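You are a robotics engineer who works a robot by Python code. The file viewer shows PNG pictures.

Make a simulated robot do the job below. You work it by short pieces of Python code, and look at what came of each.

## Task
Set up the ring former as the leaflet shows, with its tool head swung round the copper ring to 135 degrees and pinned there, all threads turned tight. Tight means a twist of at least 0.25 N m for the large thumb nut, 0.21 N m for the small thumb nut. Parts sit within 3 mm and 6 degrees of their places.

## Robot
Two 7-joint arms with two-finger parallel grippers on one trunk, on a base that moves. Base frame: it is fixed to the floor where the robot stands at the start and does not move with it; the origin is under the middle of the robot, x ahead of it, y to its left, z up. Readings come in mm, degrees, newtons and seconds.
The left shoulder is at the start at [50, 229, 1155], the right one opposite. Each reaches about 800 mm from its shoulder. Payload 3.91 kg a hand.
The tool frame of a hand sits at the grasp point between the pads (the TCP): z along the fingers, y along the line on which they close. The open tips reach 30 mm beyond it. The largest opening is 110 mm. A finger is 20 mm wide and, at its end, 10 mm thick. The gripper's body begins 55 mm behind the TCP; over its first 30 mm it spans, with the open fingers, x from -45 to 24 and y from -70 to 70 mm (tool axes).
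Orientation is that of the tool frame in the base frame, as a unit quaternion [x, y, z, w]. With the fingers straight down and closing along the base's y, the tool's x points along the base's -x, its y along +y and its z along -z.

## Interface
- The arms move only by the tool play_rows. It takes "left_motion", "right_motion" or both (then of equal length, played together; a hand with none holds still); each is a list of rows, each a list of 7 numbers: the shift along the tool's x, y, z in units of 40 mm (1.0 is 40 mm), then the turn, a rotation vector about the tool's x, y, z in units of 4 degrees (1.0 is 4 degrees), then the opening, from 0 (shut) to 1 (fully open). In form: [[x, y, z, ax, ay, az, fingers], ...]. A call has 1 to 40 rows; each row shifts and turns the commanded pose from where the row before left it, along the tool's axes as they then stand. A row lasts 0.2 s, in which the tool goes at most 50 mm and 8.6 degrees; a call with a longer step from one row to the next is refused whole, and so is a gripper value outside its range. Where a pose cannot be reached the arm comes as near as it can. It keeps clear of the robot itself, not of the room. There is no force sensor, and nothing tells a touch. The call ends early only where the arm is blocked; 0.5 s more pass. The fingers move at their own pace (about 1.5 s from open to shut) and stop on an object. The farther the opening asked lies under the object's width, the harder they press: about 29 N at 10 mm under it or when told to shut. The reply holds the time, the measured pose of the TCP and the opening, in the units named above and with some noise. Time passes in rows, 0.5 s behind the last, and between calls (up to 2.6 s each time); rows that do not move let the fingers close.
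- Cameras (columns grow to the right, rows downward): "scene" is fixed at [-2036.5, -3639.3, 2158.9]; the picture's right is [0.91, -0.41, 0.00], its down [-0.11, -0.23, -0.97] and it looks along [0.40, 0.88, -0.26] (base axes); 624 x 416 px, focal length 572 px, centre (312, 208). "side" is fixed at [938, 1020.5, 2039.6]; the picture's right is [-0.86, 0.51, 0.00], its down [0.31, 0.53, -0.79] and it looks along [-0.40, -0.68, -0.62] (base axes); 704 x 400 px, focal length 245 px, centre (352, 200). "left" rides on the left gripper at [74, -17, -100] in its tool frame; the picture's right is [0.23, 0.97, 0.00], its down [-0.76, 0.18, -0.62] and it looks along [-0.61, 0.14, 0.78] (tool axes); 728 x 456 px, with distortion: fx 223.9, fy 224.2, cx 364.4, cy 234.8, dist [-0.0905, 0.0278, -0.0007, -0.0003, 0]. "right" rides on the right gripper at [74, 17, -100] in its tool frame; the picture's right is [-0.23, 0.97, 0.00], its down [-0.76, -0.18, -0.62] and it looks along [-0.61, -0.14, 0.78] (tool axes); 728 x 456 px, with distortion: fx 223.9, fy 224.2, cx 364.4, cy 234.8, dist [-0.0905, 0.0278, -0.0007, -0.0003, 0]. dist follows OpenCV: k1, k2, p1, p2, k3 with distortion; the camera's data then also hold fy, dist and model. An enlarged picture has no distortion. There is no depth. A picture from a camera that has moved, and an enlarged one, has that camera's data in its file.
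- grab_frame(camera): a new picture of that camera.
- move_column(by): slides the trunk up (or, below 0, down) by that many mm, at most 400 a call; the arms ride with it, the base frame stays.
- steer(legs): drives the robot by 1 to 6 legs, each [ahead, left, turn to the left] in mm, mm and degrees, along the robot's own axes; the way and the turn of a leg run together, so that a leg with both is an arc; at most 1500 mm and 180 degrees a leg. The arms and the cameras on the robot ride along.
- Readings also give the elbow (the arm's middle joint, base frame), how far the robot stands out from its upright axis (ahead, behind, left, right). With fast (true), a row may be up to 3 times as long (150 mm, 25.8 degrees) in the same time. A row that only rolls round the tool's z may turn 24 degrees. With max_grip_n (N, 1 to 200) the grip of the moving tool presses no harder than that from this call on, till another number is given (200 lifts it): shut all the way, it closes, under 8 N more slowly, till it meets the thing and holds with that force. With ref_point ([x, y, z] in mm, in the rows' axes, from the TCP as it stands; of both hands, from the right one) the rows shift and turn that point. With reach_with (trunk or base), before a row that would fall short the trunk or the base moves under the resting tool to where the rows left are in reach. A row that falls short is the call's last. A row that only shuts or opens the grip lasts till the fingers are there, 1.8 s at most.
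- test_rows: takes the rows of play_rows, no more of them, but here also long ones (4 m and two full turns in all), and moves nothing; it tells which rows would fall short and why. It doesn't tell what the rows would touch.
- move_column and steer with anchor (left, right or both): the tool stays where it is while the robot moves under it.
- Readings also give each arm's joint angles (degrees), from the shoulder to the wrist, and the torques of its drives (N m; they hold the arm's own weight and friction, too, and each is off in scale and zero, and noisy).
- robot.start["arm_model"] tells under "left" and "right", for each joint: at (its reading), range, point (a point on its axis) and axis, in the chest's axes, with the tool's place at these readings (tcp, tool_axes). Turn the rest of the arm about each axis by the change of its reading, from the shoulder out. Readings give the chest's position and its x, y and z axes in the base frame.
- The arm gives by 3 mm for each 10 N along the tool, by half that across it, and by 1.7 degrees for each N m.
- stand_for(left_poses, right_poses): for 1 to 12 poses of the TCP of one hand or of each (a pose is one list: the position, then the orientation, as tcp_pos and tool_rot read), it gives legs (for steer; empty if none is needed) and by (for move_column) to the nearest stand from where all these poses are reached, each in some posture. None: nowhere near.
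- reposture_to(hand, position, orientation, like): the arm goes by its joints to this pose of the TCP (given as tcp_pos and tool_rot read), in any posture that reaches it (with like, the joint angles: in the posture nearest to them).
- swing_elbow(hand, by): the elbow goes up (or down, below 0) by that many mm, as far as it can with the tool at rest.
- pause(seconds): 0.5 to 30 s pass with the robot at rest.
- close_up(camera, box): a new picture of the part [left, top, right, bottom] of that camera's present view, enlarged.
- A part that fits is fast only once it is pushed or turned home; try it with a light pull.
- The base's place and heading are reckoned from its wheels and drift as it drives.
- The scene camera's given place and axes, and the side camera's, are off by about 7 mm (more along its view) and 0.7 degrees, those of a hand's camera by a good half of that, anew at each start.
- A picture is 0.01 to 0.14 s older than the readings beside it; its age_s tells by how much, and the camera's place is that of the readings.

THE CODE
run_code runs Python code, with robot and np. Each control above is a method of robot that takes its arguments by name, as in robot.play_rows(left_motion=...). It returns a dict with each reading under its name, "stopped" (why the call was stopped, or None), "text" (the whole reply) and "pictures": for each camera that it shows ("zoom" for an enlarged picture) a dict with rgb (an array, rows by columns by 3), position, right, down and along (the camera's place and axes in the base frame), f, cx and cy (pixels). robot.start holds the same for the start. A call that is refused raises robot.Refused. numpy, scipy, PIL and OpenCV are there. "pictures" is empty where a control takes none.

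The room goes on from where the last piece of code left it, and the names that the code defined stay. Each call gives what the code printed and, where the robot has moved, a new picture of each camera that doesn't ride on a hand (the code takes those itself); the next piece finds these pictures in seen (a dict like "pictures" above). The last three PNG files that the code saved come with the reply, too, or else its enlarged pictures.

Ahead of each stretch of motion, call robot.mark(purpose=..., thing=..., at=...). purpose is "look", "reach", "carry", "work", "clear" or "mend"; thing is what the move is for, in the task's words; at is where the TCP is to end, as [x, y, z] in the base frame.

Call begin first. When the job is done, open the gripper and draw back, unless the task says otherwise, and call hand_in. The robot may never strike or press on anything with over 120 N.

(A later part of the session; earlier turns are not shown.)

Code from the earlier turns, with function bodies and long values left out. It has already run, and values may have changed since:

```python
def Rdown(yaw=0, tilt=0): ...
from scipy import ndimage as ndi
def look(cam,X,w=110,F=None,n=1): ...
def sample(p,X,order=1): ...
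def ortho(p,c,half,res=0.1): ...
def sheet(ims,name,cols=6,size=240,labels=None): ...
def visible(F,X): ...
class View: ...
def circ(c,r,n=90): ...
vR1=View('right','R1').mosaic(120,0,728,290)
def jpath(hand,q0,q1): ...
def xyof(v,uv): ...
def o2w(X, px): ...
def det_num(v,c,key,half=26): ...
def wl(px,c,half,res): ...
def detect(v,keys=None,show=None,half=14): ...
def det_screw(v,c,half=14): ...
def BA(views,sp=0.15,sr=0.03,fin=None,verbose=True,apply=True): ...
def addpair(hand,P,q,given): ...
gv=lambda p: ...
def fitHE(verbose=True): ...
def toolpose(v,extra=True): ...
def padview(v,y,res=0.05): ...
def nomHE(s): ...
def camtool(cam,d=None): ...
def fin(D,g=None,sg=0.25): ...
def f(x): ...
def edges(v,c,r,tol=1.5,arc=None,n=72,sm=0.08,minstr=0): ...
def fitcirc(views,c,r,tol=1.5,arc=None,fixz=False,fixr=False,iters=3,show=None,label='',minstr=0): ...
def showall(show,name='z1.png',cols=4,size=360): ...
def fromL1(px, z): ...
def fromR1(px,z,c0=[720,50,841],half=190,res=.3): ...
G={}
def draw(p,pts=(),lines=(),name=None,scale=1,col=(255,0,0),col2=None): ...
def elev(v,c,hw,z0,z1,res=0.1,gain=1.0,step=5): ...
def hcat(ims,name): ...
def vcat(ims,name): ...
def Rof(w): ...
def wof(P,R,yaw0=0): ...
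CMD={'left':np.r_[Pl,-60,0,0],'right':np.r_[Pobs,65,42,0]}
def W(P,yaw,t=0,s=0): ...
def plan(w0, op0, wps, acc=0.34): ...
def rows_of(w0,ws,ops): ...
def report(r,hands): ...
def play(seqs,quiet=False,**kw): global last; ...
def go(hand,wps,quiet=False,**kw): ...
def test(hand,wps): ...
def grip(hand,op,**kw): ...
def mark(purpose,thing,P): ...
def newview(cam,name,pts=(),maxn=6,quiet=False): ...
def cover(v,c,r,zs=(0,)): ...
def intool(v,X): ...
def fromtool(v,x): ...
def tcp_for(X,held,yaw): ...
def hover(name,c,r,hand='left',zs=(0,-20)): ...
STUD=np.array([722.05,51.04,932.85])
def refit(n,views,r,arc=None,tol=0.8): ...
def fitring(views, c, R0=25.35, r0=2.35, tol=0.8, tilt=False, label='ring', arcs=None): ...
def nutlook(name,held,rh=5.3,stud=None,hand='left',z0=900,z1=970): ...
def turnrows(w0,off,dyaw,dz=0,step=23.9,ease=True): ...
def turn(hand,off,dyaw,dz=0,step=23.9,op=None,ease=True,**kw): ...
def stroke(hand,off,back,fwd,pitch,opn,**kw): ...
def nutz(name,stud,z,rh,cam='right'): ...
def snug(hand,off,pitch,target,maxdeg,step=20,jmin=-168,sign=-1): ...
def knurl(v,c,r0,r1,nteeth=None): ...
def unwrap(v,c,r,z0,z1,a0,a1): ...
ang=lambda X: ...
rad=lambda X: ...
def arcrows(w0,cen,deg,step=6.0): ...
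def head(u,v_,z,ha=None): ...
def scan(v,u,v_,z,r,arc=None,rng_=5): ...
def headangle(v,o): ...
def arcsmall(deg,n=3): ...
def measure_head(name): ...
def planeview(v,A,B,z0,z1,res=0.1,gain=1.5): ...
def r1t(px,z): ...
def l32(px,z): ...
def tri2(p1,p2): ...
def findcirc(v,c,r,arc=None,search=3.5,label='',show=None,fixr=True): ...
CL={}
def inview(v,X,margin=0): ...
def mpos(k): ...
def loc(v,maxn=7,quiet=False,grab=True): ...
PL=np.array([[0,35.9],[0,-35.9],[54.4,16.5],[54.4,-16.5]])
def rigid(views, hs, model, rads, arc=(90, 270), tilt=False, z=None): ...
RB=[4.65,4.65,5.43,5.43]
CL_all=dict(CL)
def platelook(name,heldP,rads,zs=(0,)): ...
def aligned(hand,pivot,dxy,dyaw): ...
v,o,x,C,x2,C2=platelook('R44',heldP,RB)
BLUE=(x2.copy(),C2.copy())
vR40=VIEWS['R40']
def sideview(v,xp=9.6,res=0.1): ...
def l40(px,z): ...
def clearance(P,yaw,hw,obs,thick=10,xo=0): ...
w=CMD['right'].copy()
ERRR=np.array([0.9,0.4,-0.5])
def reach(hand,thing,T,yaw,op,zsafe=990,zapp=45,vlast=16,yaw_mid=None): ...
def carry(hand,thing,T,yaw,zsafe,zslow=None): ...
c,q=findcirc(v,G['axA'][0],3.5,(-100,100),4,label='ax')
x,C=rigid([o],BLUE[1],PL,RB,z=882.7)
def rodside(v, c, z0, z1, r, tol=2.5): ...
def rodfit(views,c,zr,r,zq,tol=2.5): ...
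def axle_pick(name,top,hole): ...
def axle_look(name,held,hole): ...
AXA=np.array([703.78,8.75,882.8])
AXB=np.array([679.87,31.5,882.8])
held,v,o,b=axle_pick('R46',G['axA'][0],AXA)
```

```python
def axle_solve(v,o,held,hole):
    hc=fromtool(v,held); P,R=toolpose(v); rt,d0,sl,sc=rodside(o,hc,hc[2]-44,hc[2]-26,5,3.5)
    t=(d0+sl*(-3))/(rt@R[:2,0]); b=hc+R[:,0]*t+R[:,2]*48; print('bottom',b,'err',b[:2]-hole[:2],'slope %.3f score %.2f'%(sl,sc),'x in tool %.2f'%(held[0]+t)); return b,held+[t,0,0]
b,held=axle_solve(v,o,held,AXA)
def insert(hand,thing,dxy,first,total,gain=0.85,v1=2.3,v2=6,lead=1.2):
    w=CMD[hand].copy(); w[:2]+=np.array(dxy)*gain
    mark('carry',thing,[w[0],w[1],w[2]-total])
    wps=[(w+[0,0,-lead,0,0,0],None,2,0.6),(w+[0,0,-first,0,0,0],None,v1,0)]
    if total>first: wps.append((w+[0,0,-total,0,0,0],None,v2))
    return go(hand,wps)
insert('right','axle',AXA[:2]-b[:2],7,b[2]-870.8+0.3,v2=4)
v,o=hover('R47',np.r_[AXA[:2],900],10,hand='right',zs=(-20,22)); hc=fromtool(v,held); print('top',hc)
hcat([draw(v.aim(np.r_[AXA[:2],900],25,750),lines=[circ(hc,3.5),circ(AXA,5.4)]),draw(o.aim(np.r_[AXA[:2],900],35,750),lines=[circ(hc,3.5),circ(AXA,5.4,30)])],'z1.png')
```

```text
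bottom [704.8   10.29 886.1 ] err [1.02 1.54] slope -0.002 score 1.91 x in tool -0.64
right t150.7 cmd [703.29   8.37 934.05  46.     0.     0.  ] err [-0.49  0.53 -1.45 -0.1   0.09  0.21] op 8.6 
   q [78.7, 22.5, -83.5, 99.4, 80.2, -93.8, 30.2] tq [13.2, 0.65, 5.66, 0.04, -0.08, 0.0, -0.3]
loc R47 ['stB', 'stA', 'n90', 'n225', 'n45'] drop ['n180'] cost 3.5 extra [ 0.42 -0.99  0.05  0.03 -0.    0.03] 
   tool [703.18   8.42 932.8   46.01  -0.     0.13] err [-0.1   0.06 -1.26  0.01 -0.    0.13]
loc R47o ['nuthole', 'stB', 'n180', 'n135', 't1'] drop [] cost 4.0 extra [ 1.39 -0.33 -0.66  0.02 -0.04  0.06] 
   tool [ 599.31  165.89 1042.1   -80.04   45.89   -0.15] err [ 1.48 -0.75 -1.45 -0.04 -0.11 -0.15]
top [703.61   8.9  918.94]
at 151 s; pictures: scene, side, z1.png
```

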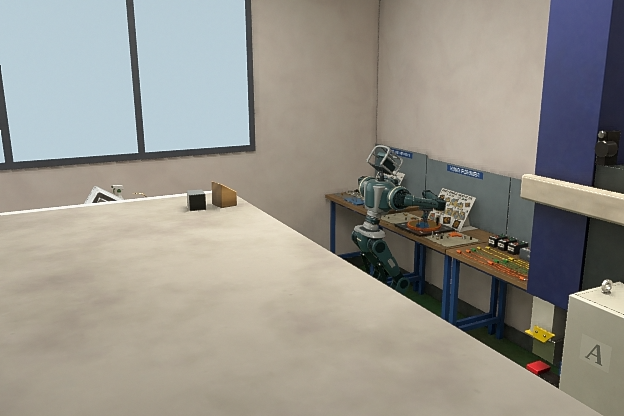

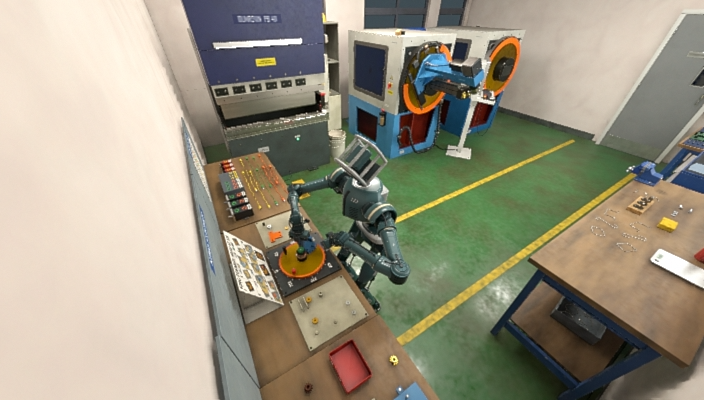

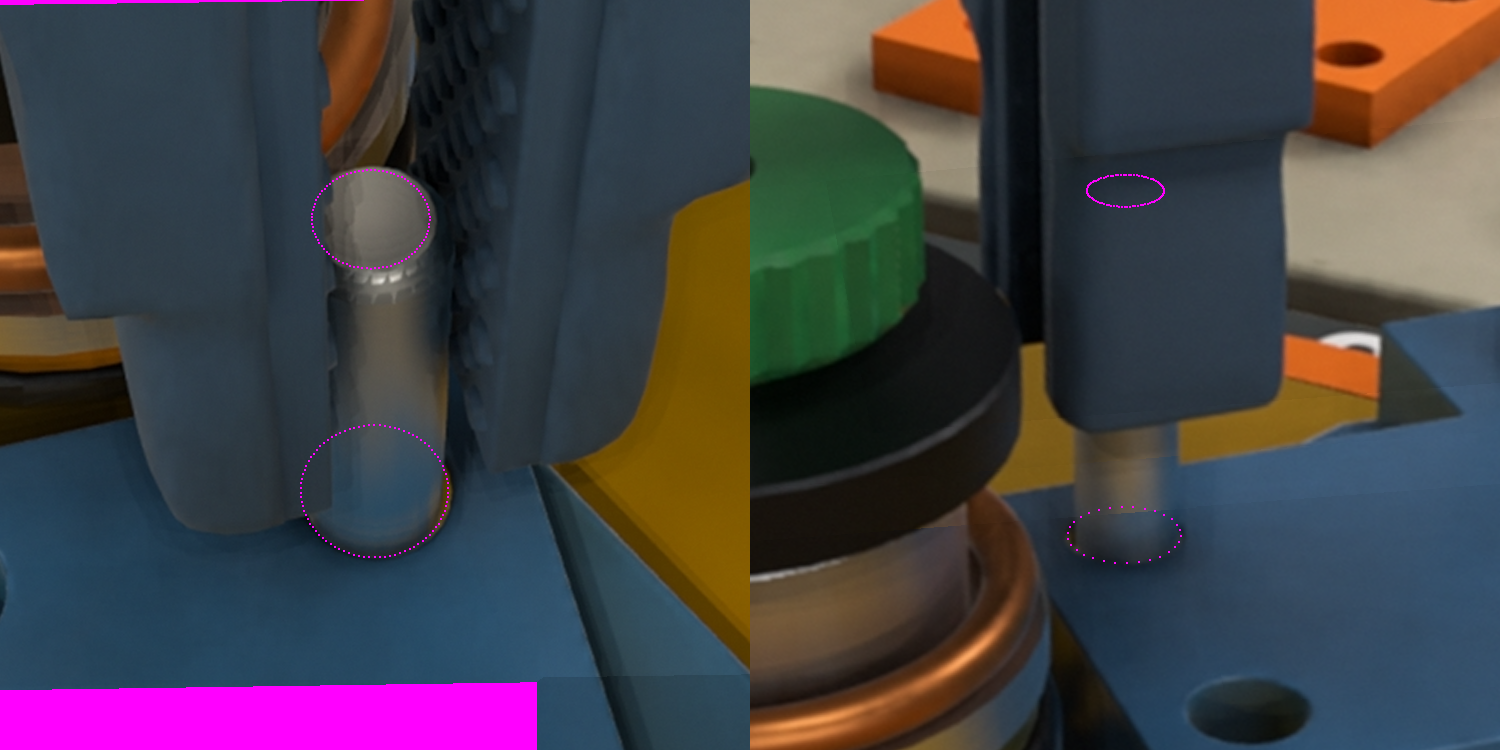

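```python
mark('clear','axle',CMD['right']); grip('right',20)
ERRR=np.array([0.3,0.3,-0.8])
reach('right','axle',np.r_[G['axB'][0][:2],889]-ERRR,46,26)
v=newview('right','R48'); cover(v,G['axB'][0],12,(0,-35))
c,q=findcirc(v,G['axB'][0],3.5,(-100,100),4,label='ax'); held=intool(v,c); print(held,q)
o=newview('left','R48o',quiet=True); cover(o,np.r_[AXA[:2],900],10,(-20,22)); print(findcirc(o,np.r_[AXA[:2],918.85],3.5,(-100,100),2,label='axA top'))
hcat([draw(v.aim(G['axB'][0]-[0,0,12],25,750),lines=[circ(c,3.5)]),elev(o,AXA,20,865,935)],'z1.png')
```

```text
right t151.3 cmd [703.29   8.37 934.05  46.     0.     0.  ] err [-0.49  0.53 -1.45 -0.1   0.09  0.21] op 19.8 
   q [78.7, 22.5, -83.5, 99.4, 80.2, -93.8, 30.2] tq [12.45, -0.19, 5.5, 0.06, -0.1, 0.02, -0.27]
right t154.4 cmd [ 616.65 -201.    889.8    46.      0.      0.  ] err [-0.15 -0.4  -0.7  -0.1   0.09  0.21] op 26.1 
   q [69.0, 66.5, -82.3, 127.9, 76.5, -86.0, 15.4] tq [7.46, 2.66, 4.63, 0.34, -0.18, 0.06, -0.21]
loc R48 ['t1', 'o4', 't3'] drop [] cost 1.5 extra [ 0.76 -0.1  -0.05  0.    0.05 -0.01] 
   tool [ 617.45 -200.83  889.45   46.      0.01    0.14] err [ 0.8   0.17 -0.35 -0.    0.01  0.14]
ax [ 617.53 -200.61  875.  ] r 3.50 med 0.10 in 49/72
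[-0.22  0.06 14.45] 0.6666666666666666
axA top [703.65   8.28 918.85] r 3.50 med 0.09 in 49/70
(array([703.65,   8.28, 918.85]), np.float64(0.7361111111111112))
at 154 s; pictures: scene, side, z1.png
```

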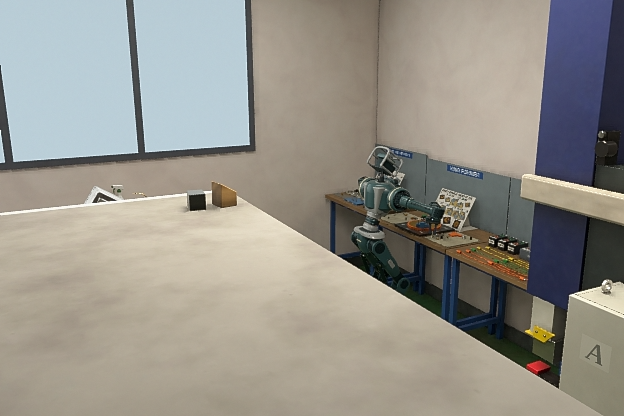

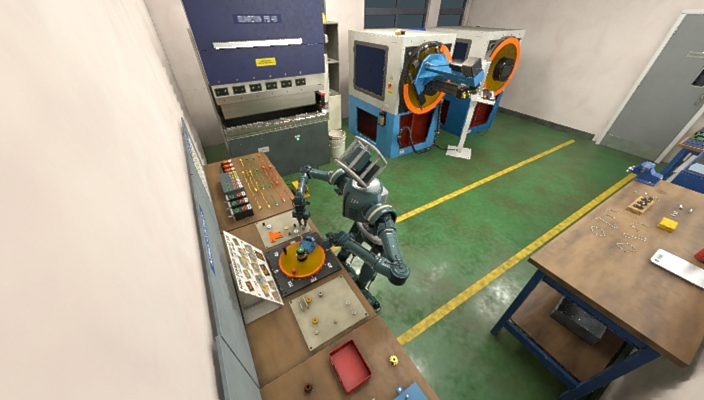

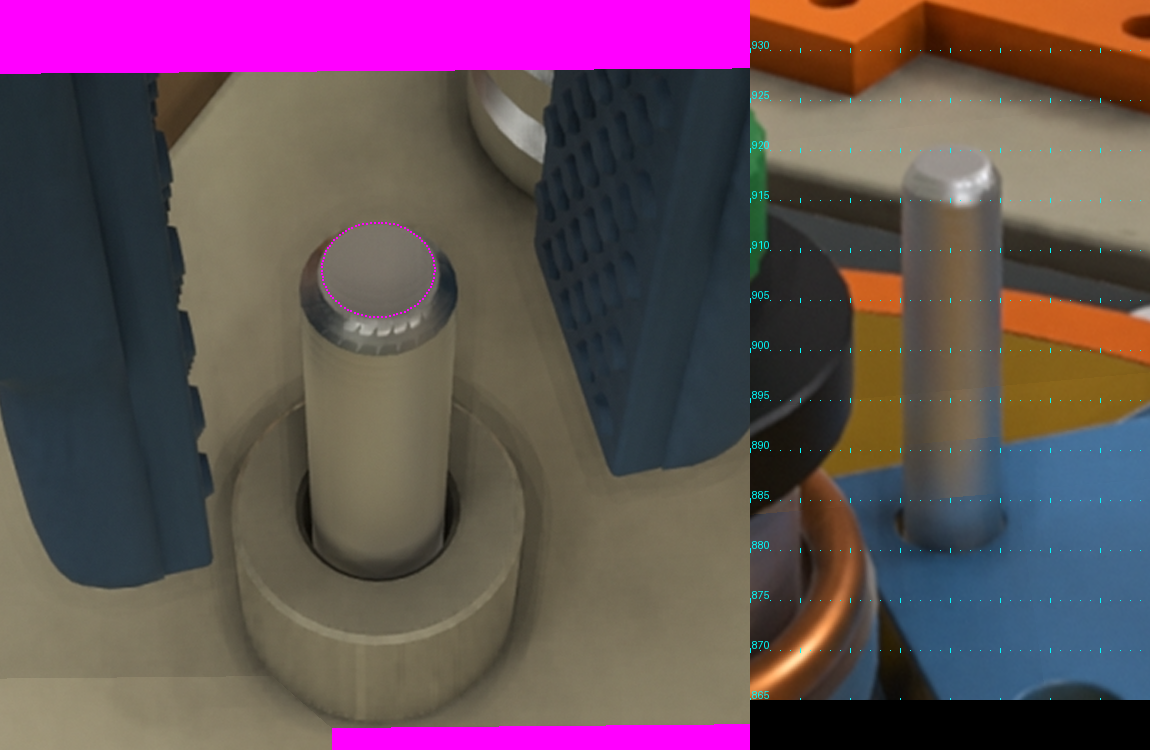

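```python
grip('right',0,max_grip_n=22); held[1]=0
T=tcp_for([AXB[0],AXB[1],882.8+48+4.0],held,46)-np.array([0.2,0.1,-1.2])
carry('right','axle',T,46,1003,zslow=CMD['right'][2]+18)
CL['axA']=(np.array([703.65,8.4,918.85]),3.5,(-100,100)); CLax=CL.pop('axA')
v,o=hover('R49',np.r_[AXB[:2],905],10,hand='right',zs=(-25,32))
b,held=axle_solve(v,o,held,AXB); hc=fromtool(v,held)
hcat([draw(v.aim(np.r_[AXB[:2],905],25,750),lines=[circ(hc,3.5),circ(b+[0,0,1.5],5,40),circ(AXB,5.4)]),draw(o.aim(np.r_[AXB[:2],905],35,750),lines=[circ(hc,3.5),circ(b+[0,0,1.5],5,30),circ(AXB,5.4,30)])],'z1.png')
```

```text
right t155.4 cmd [ 616.65 -201.    889.8    46.      0.      0.  ] err [-0.15 -0.4  -0.8  -0.1   0.09  0.21] op 8.7 
   q [69.0, 66.6, -82.2, 127.9, 76.5, -85.9, 15.4] tq [7.68, 2.64, 4.49, 0.16, -0.06, 0.03, -0.33]
right t158.9 cmd [679.52  31.24 950.45  46.     0.     0.  ] err [-0.22 -1.34 -0.65 -0.1   0.09  0.21] op 8.7 
   q [80.9, 19.6, -82.4, 102.6, 82.7, -96.2, 36.2] tq [12.17, 0.26, 5.35, -0.44, -0.08, 0.08, -0.36]
loc R49 ['stA', 'n180', 'n90', 'n225', 'n45', 'o3'] drop [] cost 4.2 extra [-0.81  0.73 -0.21  0.02 -0.    0.08] 
   tool [679.25  29.84 949.63  45.98  -0.04   0.12] err [-0.27 -1.4  -0.82 -0.02 -0.04  0.12]
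loc R49o ['nuthole', 'stB', 'n180', 'n135', 't1'] drop [] cost 4.5 extra [ 1.36 -0.18 -0.64  0.04 -0.04  0.05] 
   tool [ 599.4   165.85 1042.12  -80.04   45.88   -0.16] err [ 1.57 -0.79 -1.43 -0.04 -0.12 -0.16]
bottom [679.12  29.89 887.18] err [-0.75 -1.61] slope -0.006 score 1.16 x in tool 0.01
at 159 s; pictures: scene, side, z1.png
```

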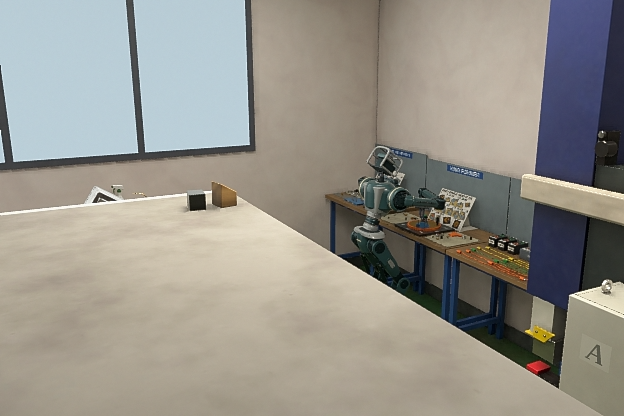

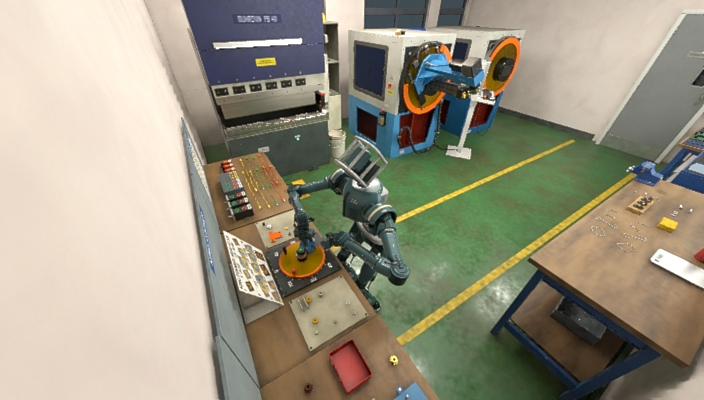

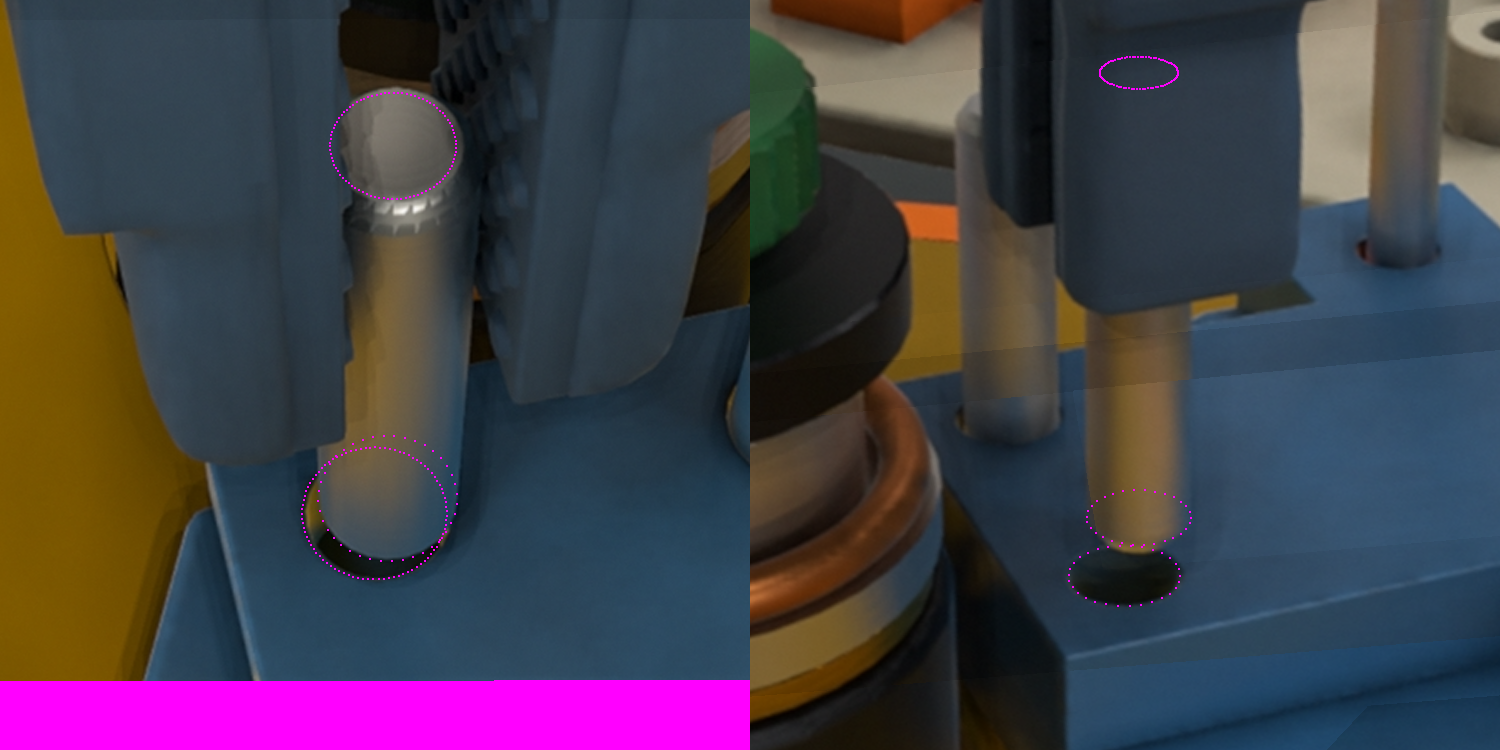

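```python
insert('right','axle',AXB[:2]-b[:2],8,b[2]-870.8+0.2,v2=4,lead=2)
v,o=hover('R50',np.r_[AXB[:2],900],10,hand='right',zs=(-20,22)); hc=fromtool(v,held); print('top',hc)
hcat([draw(v.aim(np.r_[AXB[:2],900],25,750),lines=[circ(hc,3.5),circ(AXB,5.4)]),draw(o.aim(np.r_[AXB[:2],900],35,750),lines=[circ(hc,3.5),circ(AXB,5.4,30)])],'z1.png')
for nm,P,Q,yaws in (('A',AXA,AXB,range(76,101,4)),('B',AXB,AXA,range(-10,15,4))):
    for yaw in yaws:
        print(nm,yaw,[ '%.1f/%.1f'%(min(clearance(P,yaw,12,[(STUD,29),(Q,5)],13,xo),clearance(P,yaw,12,[(STUD,27),(Q,5)],18,xo)),clearance(P,yaw,12,[(Q,12)],13,xo)) for xo in (0,-2,-4)],
          ['%.1f'%min(clearance(P,yaw,15,[(STUD,27.7),(Q,15 if nm=='B' else 5)],13,xo),clearance(P,yaw,15,[(STUD,19)],18,xo)) for xo in (0,-2,-4)])
```

```text
right t160.4 cmd [680.15  32.61 933.87  46.     0.     0.  ] err [-1.35 -1.11 -0.77 -0.1   0.09  0.21] op 8.7 
   q [79.4, 19.3, -83.6, 102.0, 80.9, -94.8, 35.8] tq [12.29, 0.15, 5.42, -0.08, -0.09, 0.15, -0.27]
loc R50 ['stB', 'stA', 'n180', 'n90', 'n225', 'n45'] drop [] cost 2.4 extra [ 0.35 -0.24  0.02  0.06  0.01 -0.02] 
   tool [680.22  31.72 933.53  46.03   0.02   0.12] err [ 0.07 -0.89 -0.34  0.03  0.02  0.12]
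loc R50o ['nuthole', 'stB', 'n180', 'n135', 't1'] drop [] cost 4.2 extra [ 1.34 -0.32 -0.6   0.03 -0.04  0.05] 
   tool [ 599.38  165.82 1042.09  -80.04   45.89   -0.16] err [ 1.55 -0.82 -1.45 -0.04 -0.11 -0.16]
top [680.2   31.73 919.08]
A 76 ['1.3/-4.7', '3.3/-2.9', '5.3/-1.1'] ['1.3', '3.3', '5.3']
A 80 ['3.3/-3.4', '5.3/-1.4', '7.3/0.5'] ['3.3', '5.3', '7.3']
A 84 ['5.0/-1.8', '7.0/0.2', '9.0/2.2'] ['5.1', '7.1', '9.1']
A 88 ['3.9/-0.1', '5.9/1.9', '7.9/3.9'] ['5.2', '7.2', '9.2']
A 92 ['2.6/1.6', '4.6/3.6', '6.6/5.6'] ['3.9', '5.9', '7.9']
A 96 ['1.1/3.1', '3.1/5.1', '5.1/7.1'] ['2.4', '4.4', '6.4']
A 100 ['-0.5/4.6', '1.5/6.6', '3.5/8.6'] ['0.8', '2.8', '4.8']
B -10 ['-0.8/5.5', '1.2/7.5', '3.2/9.5'] ['0.4', '2.4', '4.4']
B -6 ['0.9/4.2', '2.9/6.2', '4.9/8.2'] ['1.2', '3.2', '5.2']
B -2 ['2.5/2.7', '4.5/4.7', '6.5/6.7'] ['-0.3', '1.7', '3.7']
B 2 ['3.8/1.1', '5.8/3.1', '7.8/5.1'] ['-1.9', '0.1', '2.1']
B 6 ['5.0/-0.6', '7.0/1.4', '9.0/3.4'] ['-3.6', '-1.6', '0.4']
B 10 ['4.6/-2.3', '6.6/-0.3', '8.6/1.7'] ['-5.4', '-3.4', '-1.4']
B 14 ['2.7/-3.8', '4.7/-1.9', '6.7/0.0'] ['-7.3', '-5.3', '-3.3']
at 160 s; pictures: scene, side, z1.png
```

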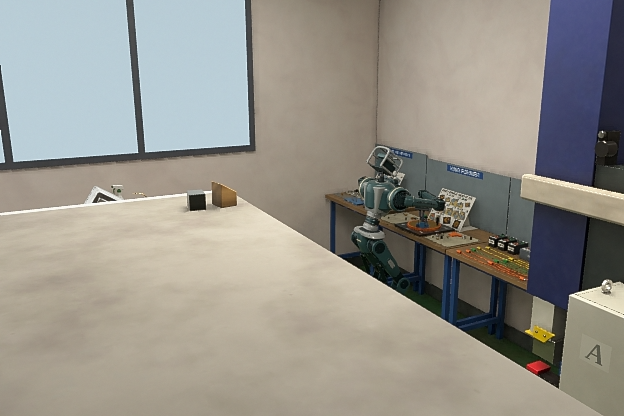

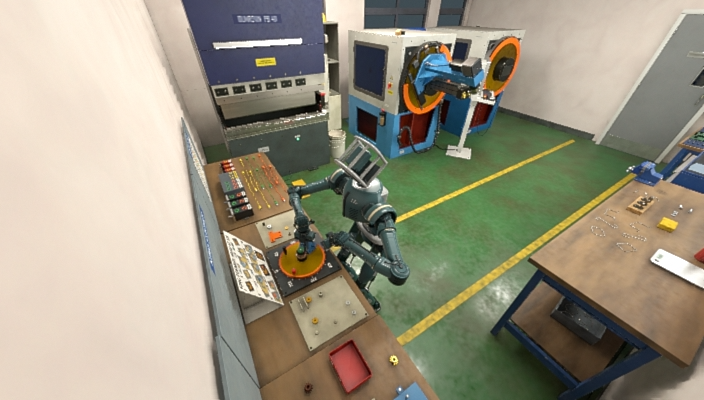

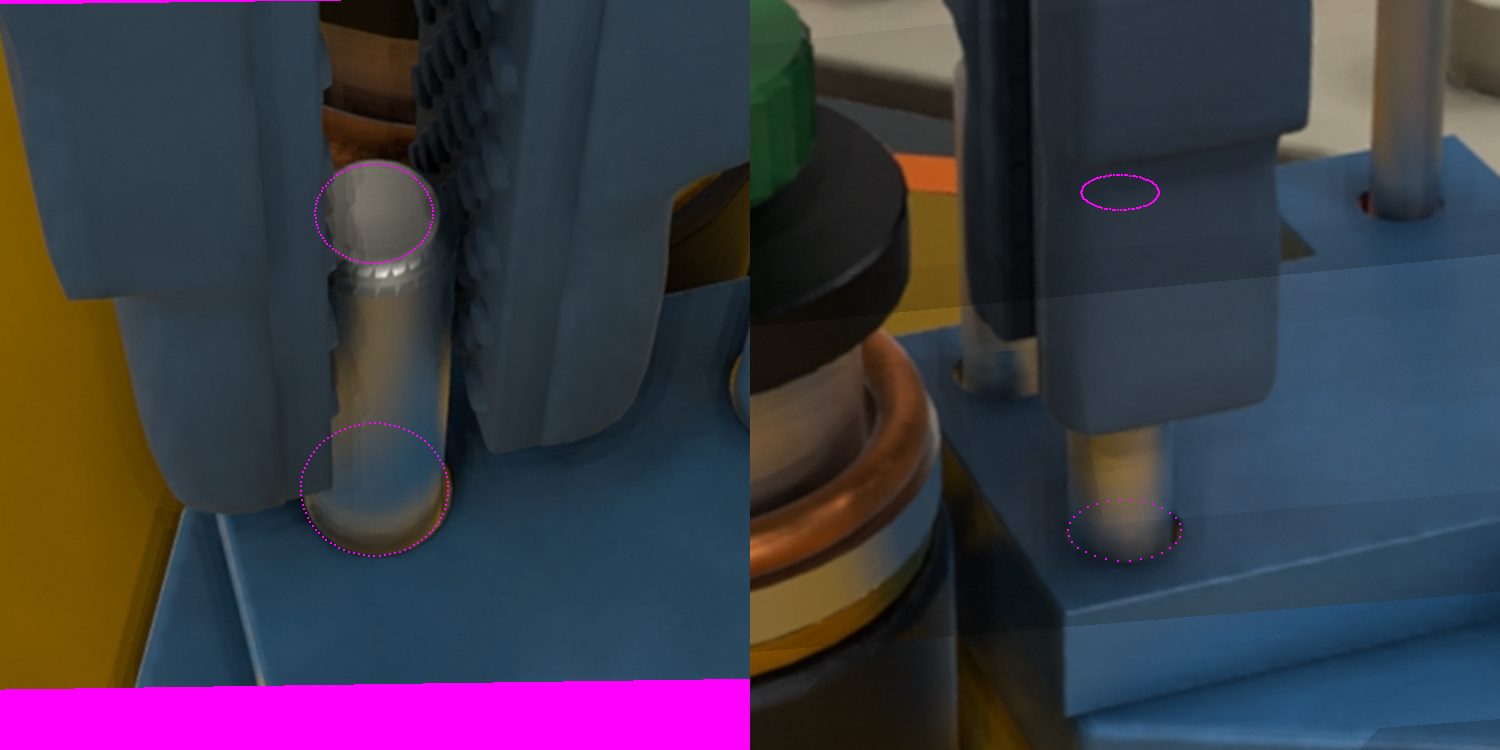

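```python
mark('clear','axle',CMD['right']); grip('right',18)
ERRR=np.array([0.4,0.0,-0.6])
def pickpose(c,z,yaw,xo): return np.r_[np.array(c[:2])-(Rdown(yaw)@[xo,0,0])[:2],z]-ERRR
WA=np.array([718.62,-261.0,840.2])
reach('right','brass washer',pickpose(WA,866,86,-2),86,36)
v=newview('right','R51'); cover(v,WA,20)
c,q=findcirc(v,WA,11.8,(-80,80),4,label='w',fixr=False); print(intool(v,c),q)
c2,q=findcirc(v,c,5.6,(100,260),1,label='whole',fixr=False)
o=newview('left','R51o',quiet=True); cover(o,np.r_[(AXA+AXB)[:2]/2,900],25,(-20,22)); cover(o,WA,25)
for A_ in (AXA,AXB): findcirc(o,np.r_[A_[:2],918.85],3.5,(-100,100),2,label='ax top')
hcat([draw(v.aim(WA,25,750),lines=[circ(c,11.8)]),elev(o,WA,25,815,865)],'z1.png')
```

```text
right t161.4 cmd [680.15  32.61 933.87  46.     0.     0.  ] err [-1.35 -1.11 -0.77 -0.1   0.09  0.21] op 17.7 
   q [79.4, 19.4, -83.6, 102.0, 80.9, -94.8, 35.8] tq [12.67, -0.51, 5.77, 0.06, 0.03, 0.06, -0.29]
right t165.1 cmd [ 718.08 -263.    866.6    86.      0.      0.  ] err [-0.28 -1.6   0.8  -0.21  0.24  0.09] op 35.8 
   q [69.5, 61.6, -81.9, 101.7, 78.7, -82.1, -45.4] tq [10.53, 3.11, 5.29, 0.15, -0.11, -0.08, -0.3]
loc R51 ['o2', 't1'] drop [] cost 0.8 extra [-0.25  0.53  0.95 -0.   -0.01 -0.  ] 
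   tool [ 718.15 -263.11  866.08   85.68    0.32    0.08] err [ 0.07 -0.12 -0.52 -0.32  0.32  0.08]
w [ 718.21 -262.14  840.2 ] r 11.92 med 0.02 in 72/72
[-0.83 -0.02 25.88] 0.9861111111111112
whole [ 718.52 -261.85  840.2 ] r 5.61 med 0.02 in 69/72
ax top [703.71   8.12 918.85] r 3.50 med 0.07 in 51/72
ax top [680.65  31.28 918.85] r 3.50 med 0.07 in 47/61
at 165 s; pictures: scene, side, z1.png
```

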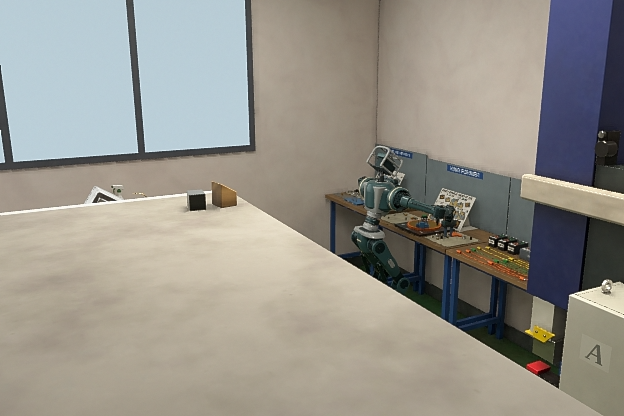

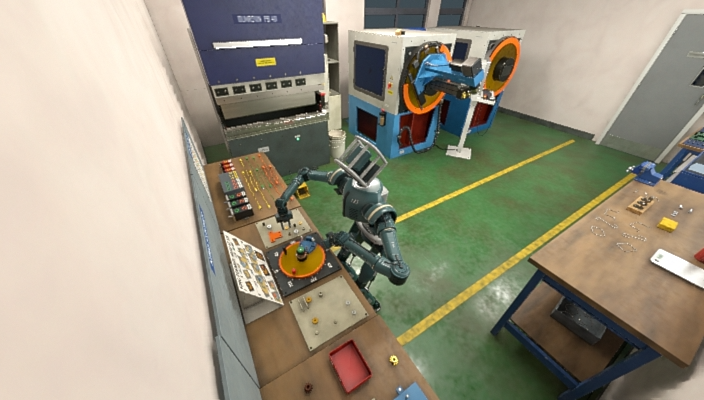

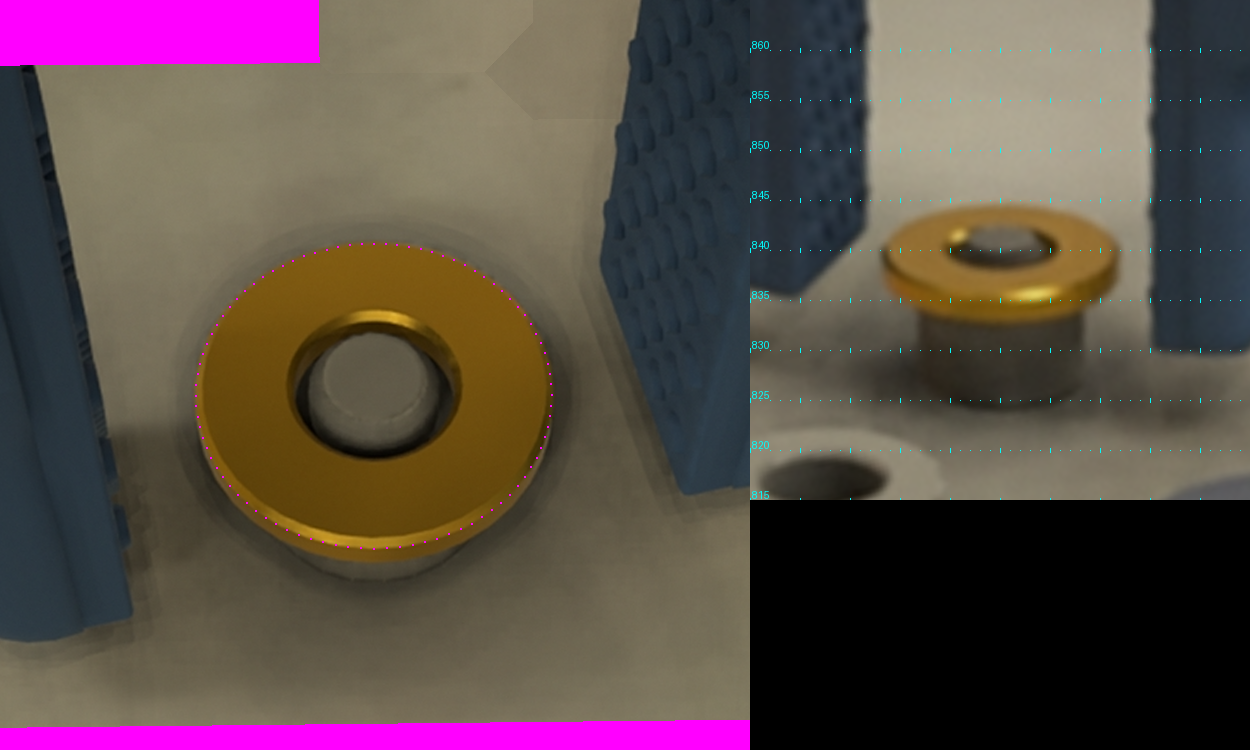

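```python
def ring_pick(hand,name,c0,r,force,arc=(-60,60)):
    grip(hand,0,max_grip_n=force)
    v=newview(hand,name,quiet=True); cover(v,c0,r+4)
    c,q=findcirc(v,c0,r,arc,4,label='held'); held=intool(v,c); print('held',held,q); return held
def ring_hover(hand,name,held,r,post,rp,arcs=[(-60,60),(-50,50)],zs=(0,-25),half=25):
    v,o=hover(name,np.r_[post[:2],post[2]+8],r+5,hand=hand,zs=zs); hc=fromtool(v,held)
    c1,q=findcirc(v,hc,r,arcs[0],1.5,label='own')
    try: c,_=fitcirc([v,o],c1,r,0.6,arcs,fixr=True,label='both')
    except Exception as e: c=c1
    rt,d0,sl,sc=rodside(o,post,post[2]-22,post[2]-5,rp,2.0); side=d0+sl*22
    print('pred',hc,'post side offset %.2f (score %.2f)'%(side,sc),'post',post[:2]+rt*side)
    m=np.r_[post[:2],post[2]+3]
    hcat([draw(v.aim(m,half,750),lines=[circ(c,r),circ(post,rp-1.3,30)],pts=[c]),draw(o.aim(m,half,750),lines=[circ(c,r),circ(post,rp-1.3,30)],pts=[c])],'z1.png')
    return v,o,c,c1,post[:2]+rt*side
held=ring_pick('right','R52',WA-[0,0,0.5],11.92,12)
PA=np.array([703.7,8.2,918.85]); PB=np.array([680.6,31.3,918.85])
T=tcp_for(PA+[0,0,3+4],held,86)-np.array([0.1,-0.2,-1.0])
carry('right','brass washer',T,86,985)
v,o,c,c1,pp=ring_hover('right','R53',held,11.92,PA,5)
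```

```text
right t166.2 cmd [ 718.08 -263.    866.6    86.      0.      0.  ] err [-0.18 -1.6   0.9   0.19  0.24  0.09] op 23.2 
   q [69.5, 61.6, -81.9, 101.8, 78.7, -82.0, -45.9] tq [10.28, 2.75, 5.59, 0.02, -0.08, 0.06, -0.27]
held [ 718.38 -261.84  839.7 ] r 11.92 med 0.03 in 70/72
held [-1.09 -0.04 26.53] 0.9722222222222222
right t169.4 cmd [703.48   7.31 953.38  86.     0.     0.  ] err [ 0.82  0.09 -0.08  0.27  0.16  0.01] op 23.2 
   q [81.1, 22.5, -81.6, 99.7, 82.8, -96.2, -9.8] tq [12.64, 0.37, 5.55, -0.48, -0.04, 0.07, -0.4]
loc R53 ['stA', 'stB', 'nuthole', 'n180', 'n45'] drop ['n90'] cost 4.1 extra [ 0.18 -0.43 -0.16  0.05  0.02  0.08] 
   tool [704.24   7.16 952.69  86.18   0.11   0.02] err [ 0.76 -0.16 -0.69  0.18  0.11  0.02]
loc R53o ['nuthole', 'stB', 'n180', 'n135', 't1'] drop [] cost 4.1 extra [ 1.37 -0.33 -0.54  0.03 -0.04  0.05] 
   tool [ 599.42  165.87 1042.09  -80.04   45.89   -0.15] err [ 1.59 -0.77 -1.46 -0.04 -0.11 -0.15]
own [704.28   8.28 926.16] r 11.92 med 0.04 in 64/70
both [704.31   8.32 926.1 ] r 11.92 med 0.06 in 110/128
pred [704.35   8.3  926.16] post side offset -0.10 (score 1.93) post [703.79   8.25]
at 169 s; pictures: scene, side, z1.png
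```

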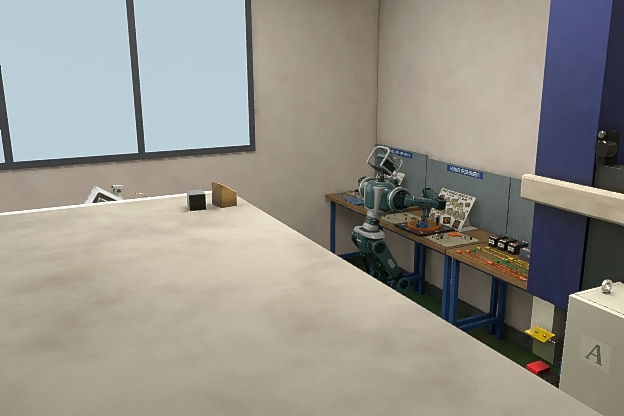

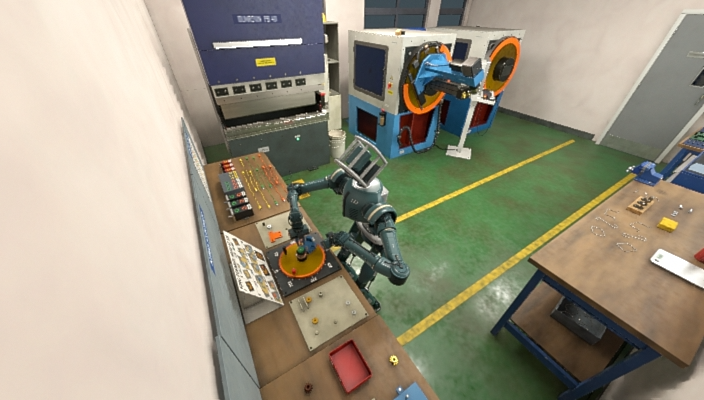

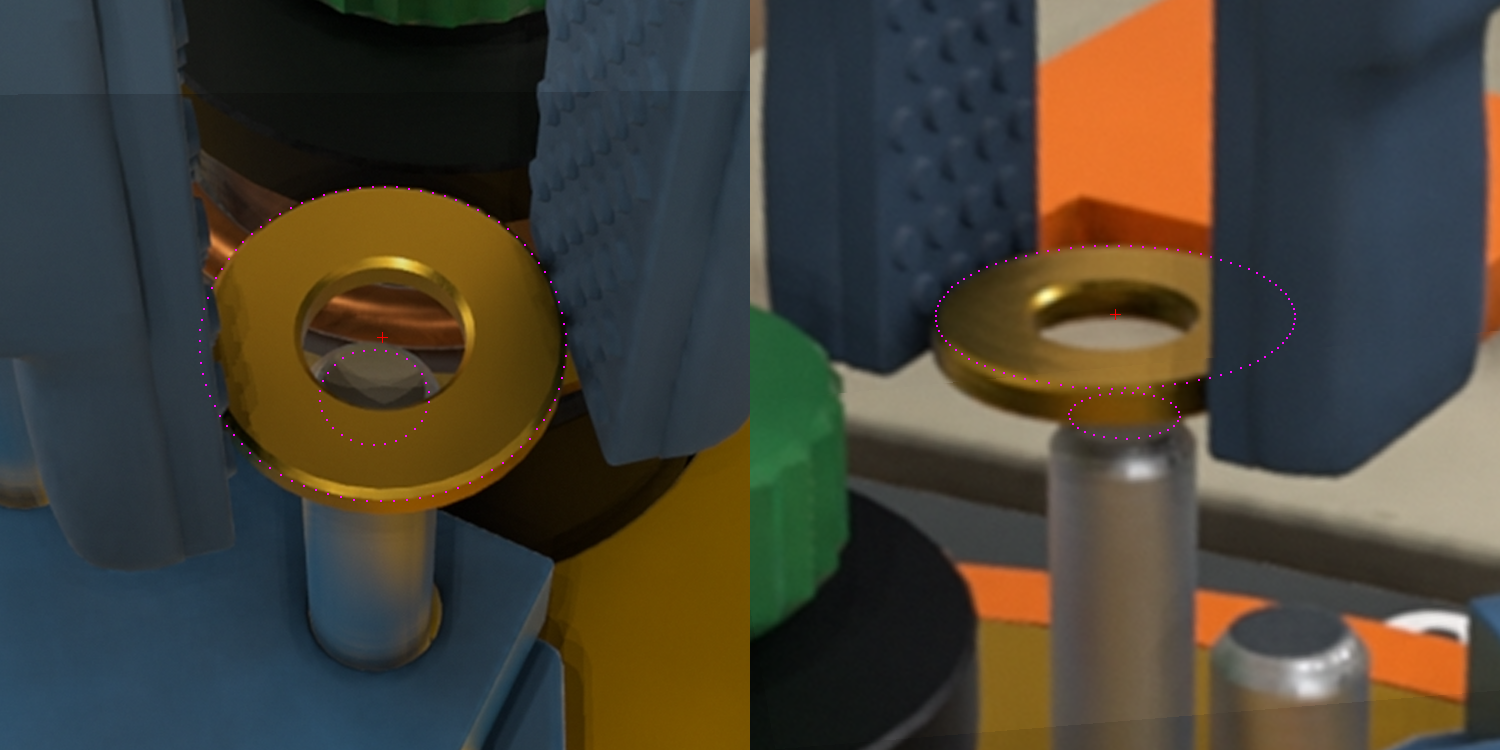

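```python
insert('right','brass washer',np.array([703.78,8.55])-c[:2],10,39.2,v2=8,v1=2.6)
def ring_check(hand,name,held,r,post,zs=(0,30),half=28):
    v=newview(hand,name); hc=fromtool(v,held); cover(v,hc,r+5,zs); o=newview('left' if hand=='right' else 'right',name+'o',quiet=True); cover(o,hc,r+8,zs); print('pred',hc)
    hcat([draw(v.aim(hc+[0,0,8],half,750),lines=[circ(hc,r)]),draw(o.aim(hc+[0,0,8],half+8,750),lines=[circ(hc,r)])],'z1.png'); return v,o,hc
v,o,hc=ring_check('right','R54',held,11.92,PA)
```

```text
right t171.3 cmd [703.03   7.51 914.18  86.     0.     0.  ] err [-0.23 -0.81 -0.38  0.11  0.08  0.08] op 23.2 
   q [77.3, 22.7, -84.1, 99.3, 78.7, -92.7, -10.3] tq [12.37, -0.18, 5.08, -0.06, -0.07, 0.03, -0.29]
loc R54 ['stB', 'n180', 'n45'] drop [] cost 1.7 extra [ 0.81  0.62 -0.83 -0.01 -0.03  0.03] 
   tool [702.84   6.96 913.82  86.12   0.14   0.02] err [-0.19 -0.54 -0.37  0.12  0.14  0.02]
pred [702.95   8.12 887.29]
at 171 s; pictures: scene, side, z1.png
```

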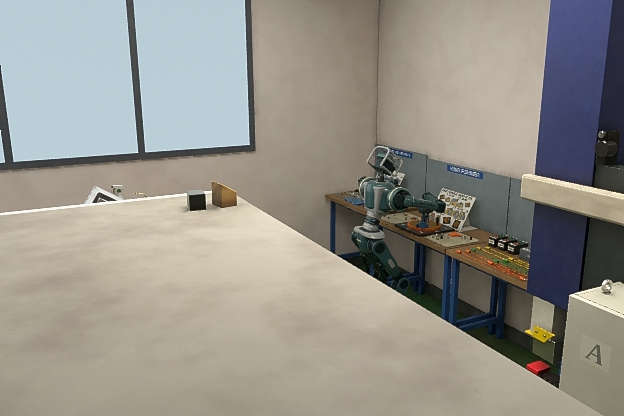

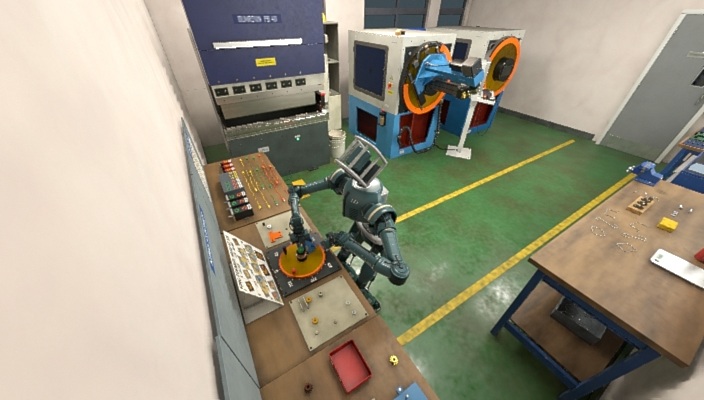

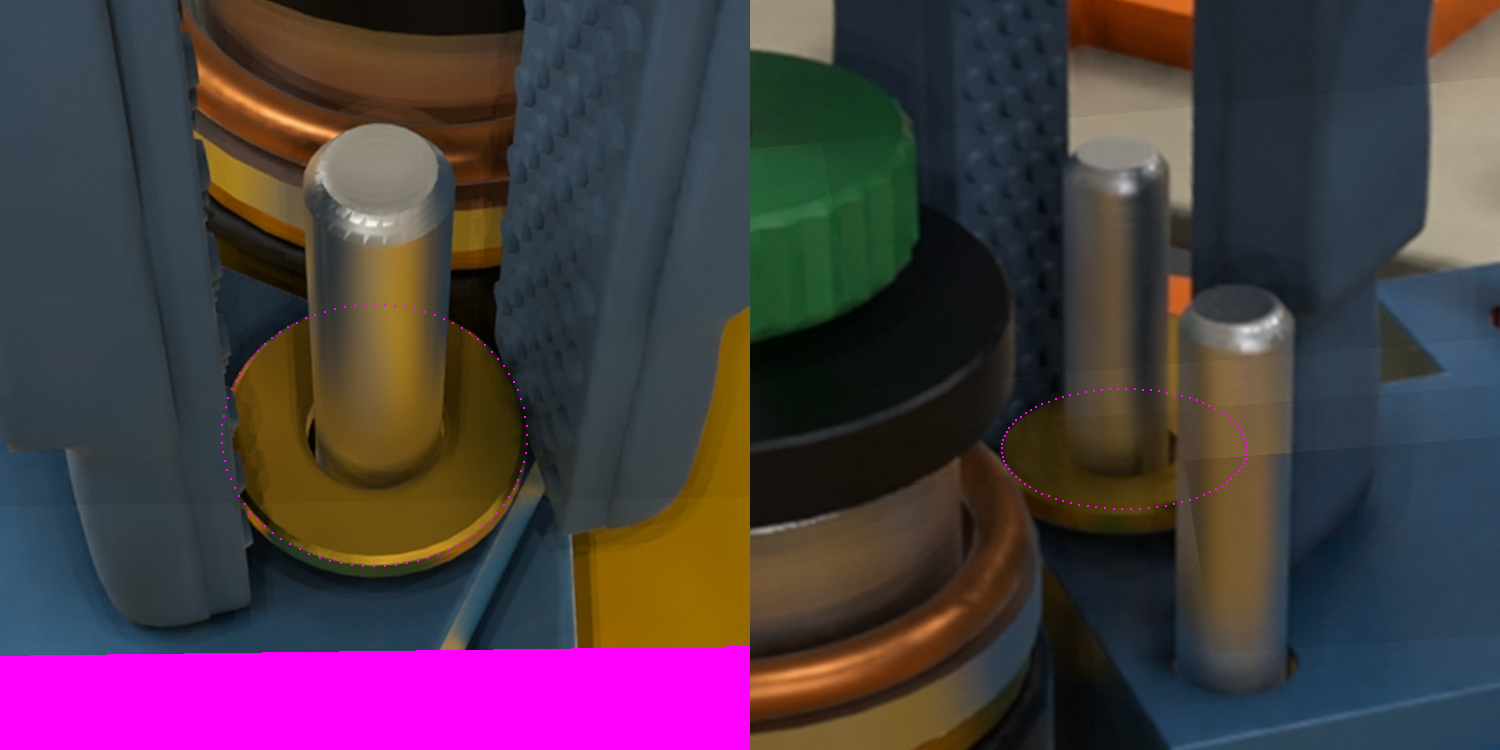

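```python
mark('clear','brass washer',CMD['right']); grip('right',29)
WB=np.array([618.6,-263.3,839.7])
reach('right','brass washer',pickpose(WB,866,-2,-3),-2,36)
v=newview('right','R55'); cover(v,WB,20)
c,q=findcirc(v,WB,11.92,(-80,80),4,label='w'); print(intool(v,c),q)
o=newview('left','R55o',quiet=True); cover(o,np.r_[(AXA+AXB)[:2]/2,900],30,(-20,22))
tops=[findcirc(o,np.r_[A_[:2],918.85],3.5,(-100,100),2,label='ax top')[0] for A_ in (AXA,AXB)]
hcat([draw(v.aim(WB,25,750),lines=[circ(c,11.92)]),draw(o.aim(np.r_[(AXA+AXB)[:2]/2,900],35,750),lines=[circ(np.r_[AXA[:2],885.5],11.92)])],'z1.png')
```

```text
right t171.8 cmd [703.03   7.51 914.18  86.     0.     0.  ] err [-0.33 -0.81 -0.28  0.19  0.16  0.01] op 29.3 
   q [77.3, 22.7, -84.1, 99.4, 78.7, -92.8, -10.2] tq [12.36, 0.45, 5.1, -0.22, -0.1, 0.17, -0.31]
right t176.5 cmd [ 615.2 -263.2  866.6   -2.     0.     0. ] err [ 0.5  -1.   -0.6   0.17 -0.23 -0.23] op 36.2 
   q [61.0, 75.5, -79.4, 123.9, 74.2, -79.8, 51.3] tq [5.99, 4.65, 5.08, 0.5, 0.04, 0.13, -0.36]
loc R55 ['t1'] drop [] cost 1.3 extra [ 0.87 -0.62 -0.94  0.01  0.01  0.  ] 
   tool [ 616.5  -263.02  866.22   -1.95   -0.21   -0.14] err [ 1.3   0.17 -0.38  0.05 -0.21 -0.14]
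w [ 618.52 -263.76  839.7 ] r 11.92 med 0.05 in 61/72
[-2.15 -0.61 26.51] 0.8611111111111112
ax top [703.98   8.77 918.85] r 3.50 med 0.14 in 35/65
ax top [680.55  31.43 918.85] r 3.50 med 0.07 in 46/62
at 177 s; pictures: scene, side, z1.png
```

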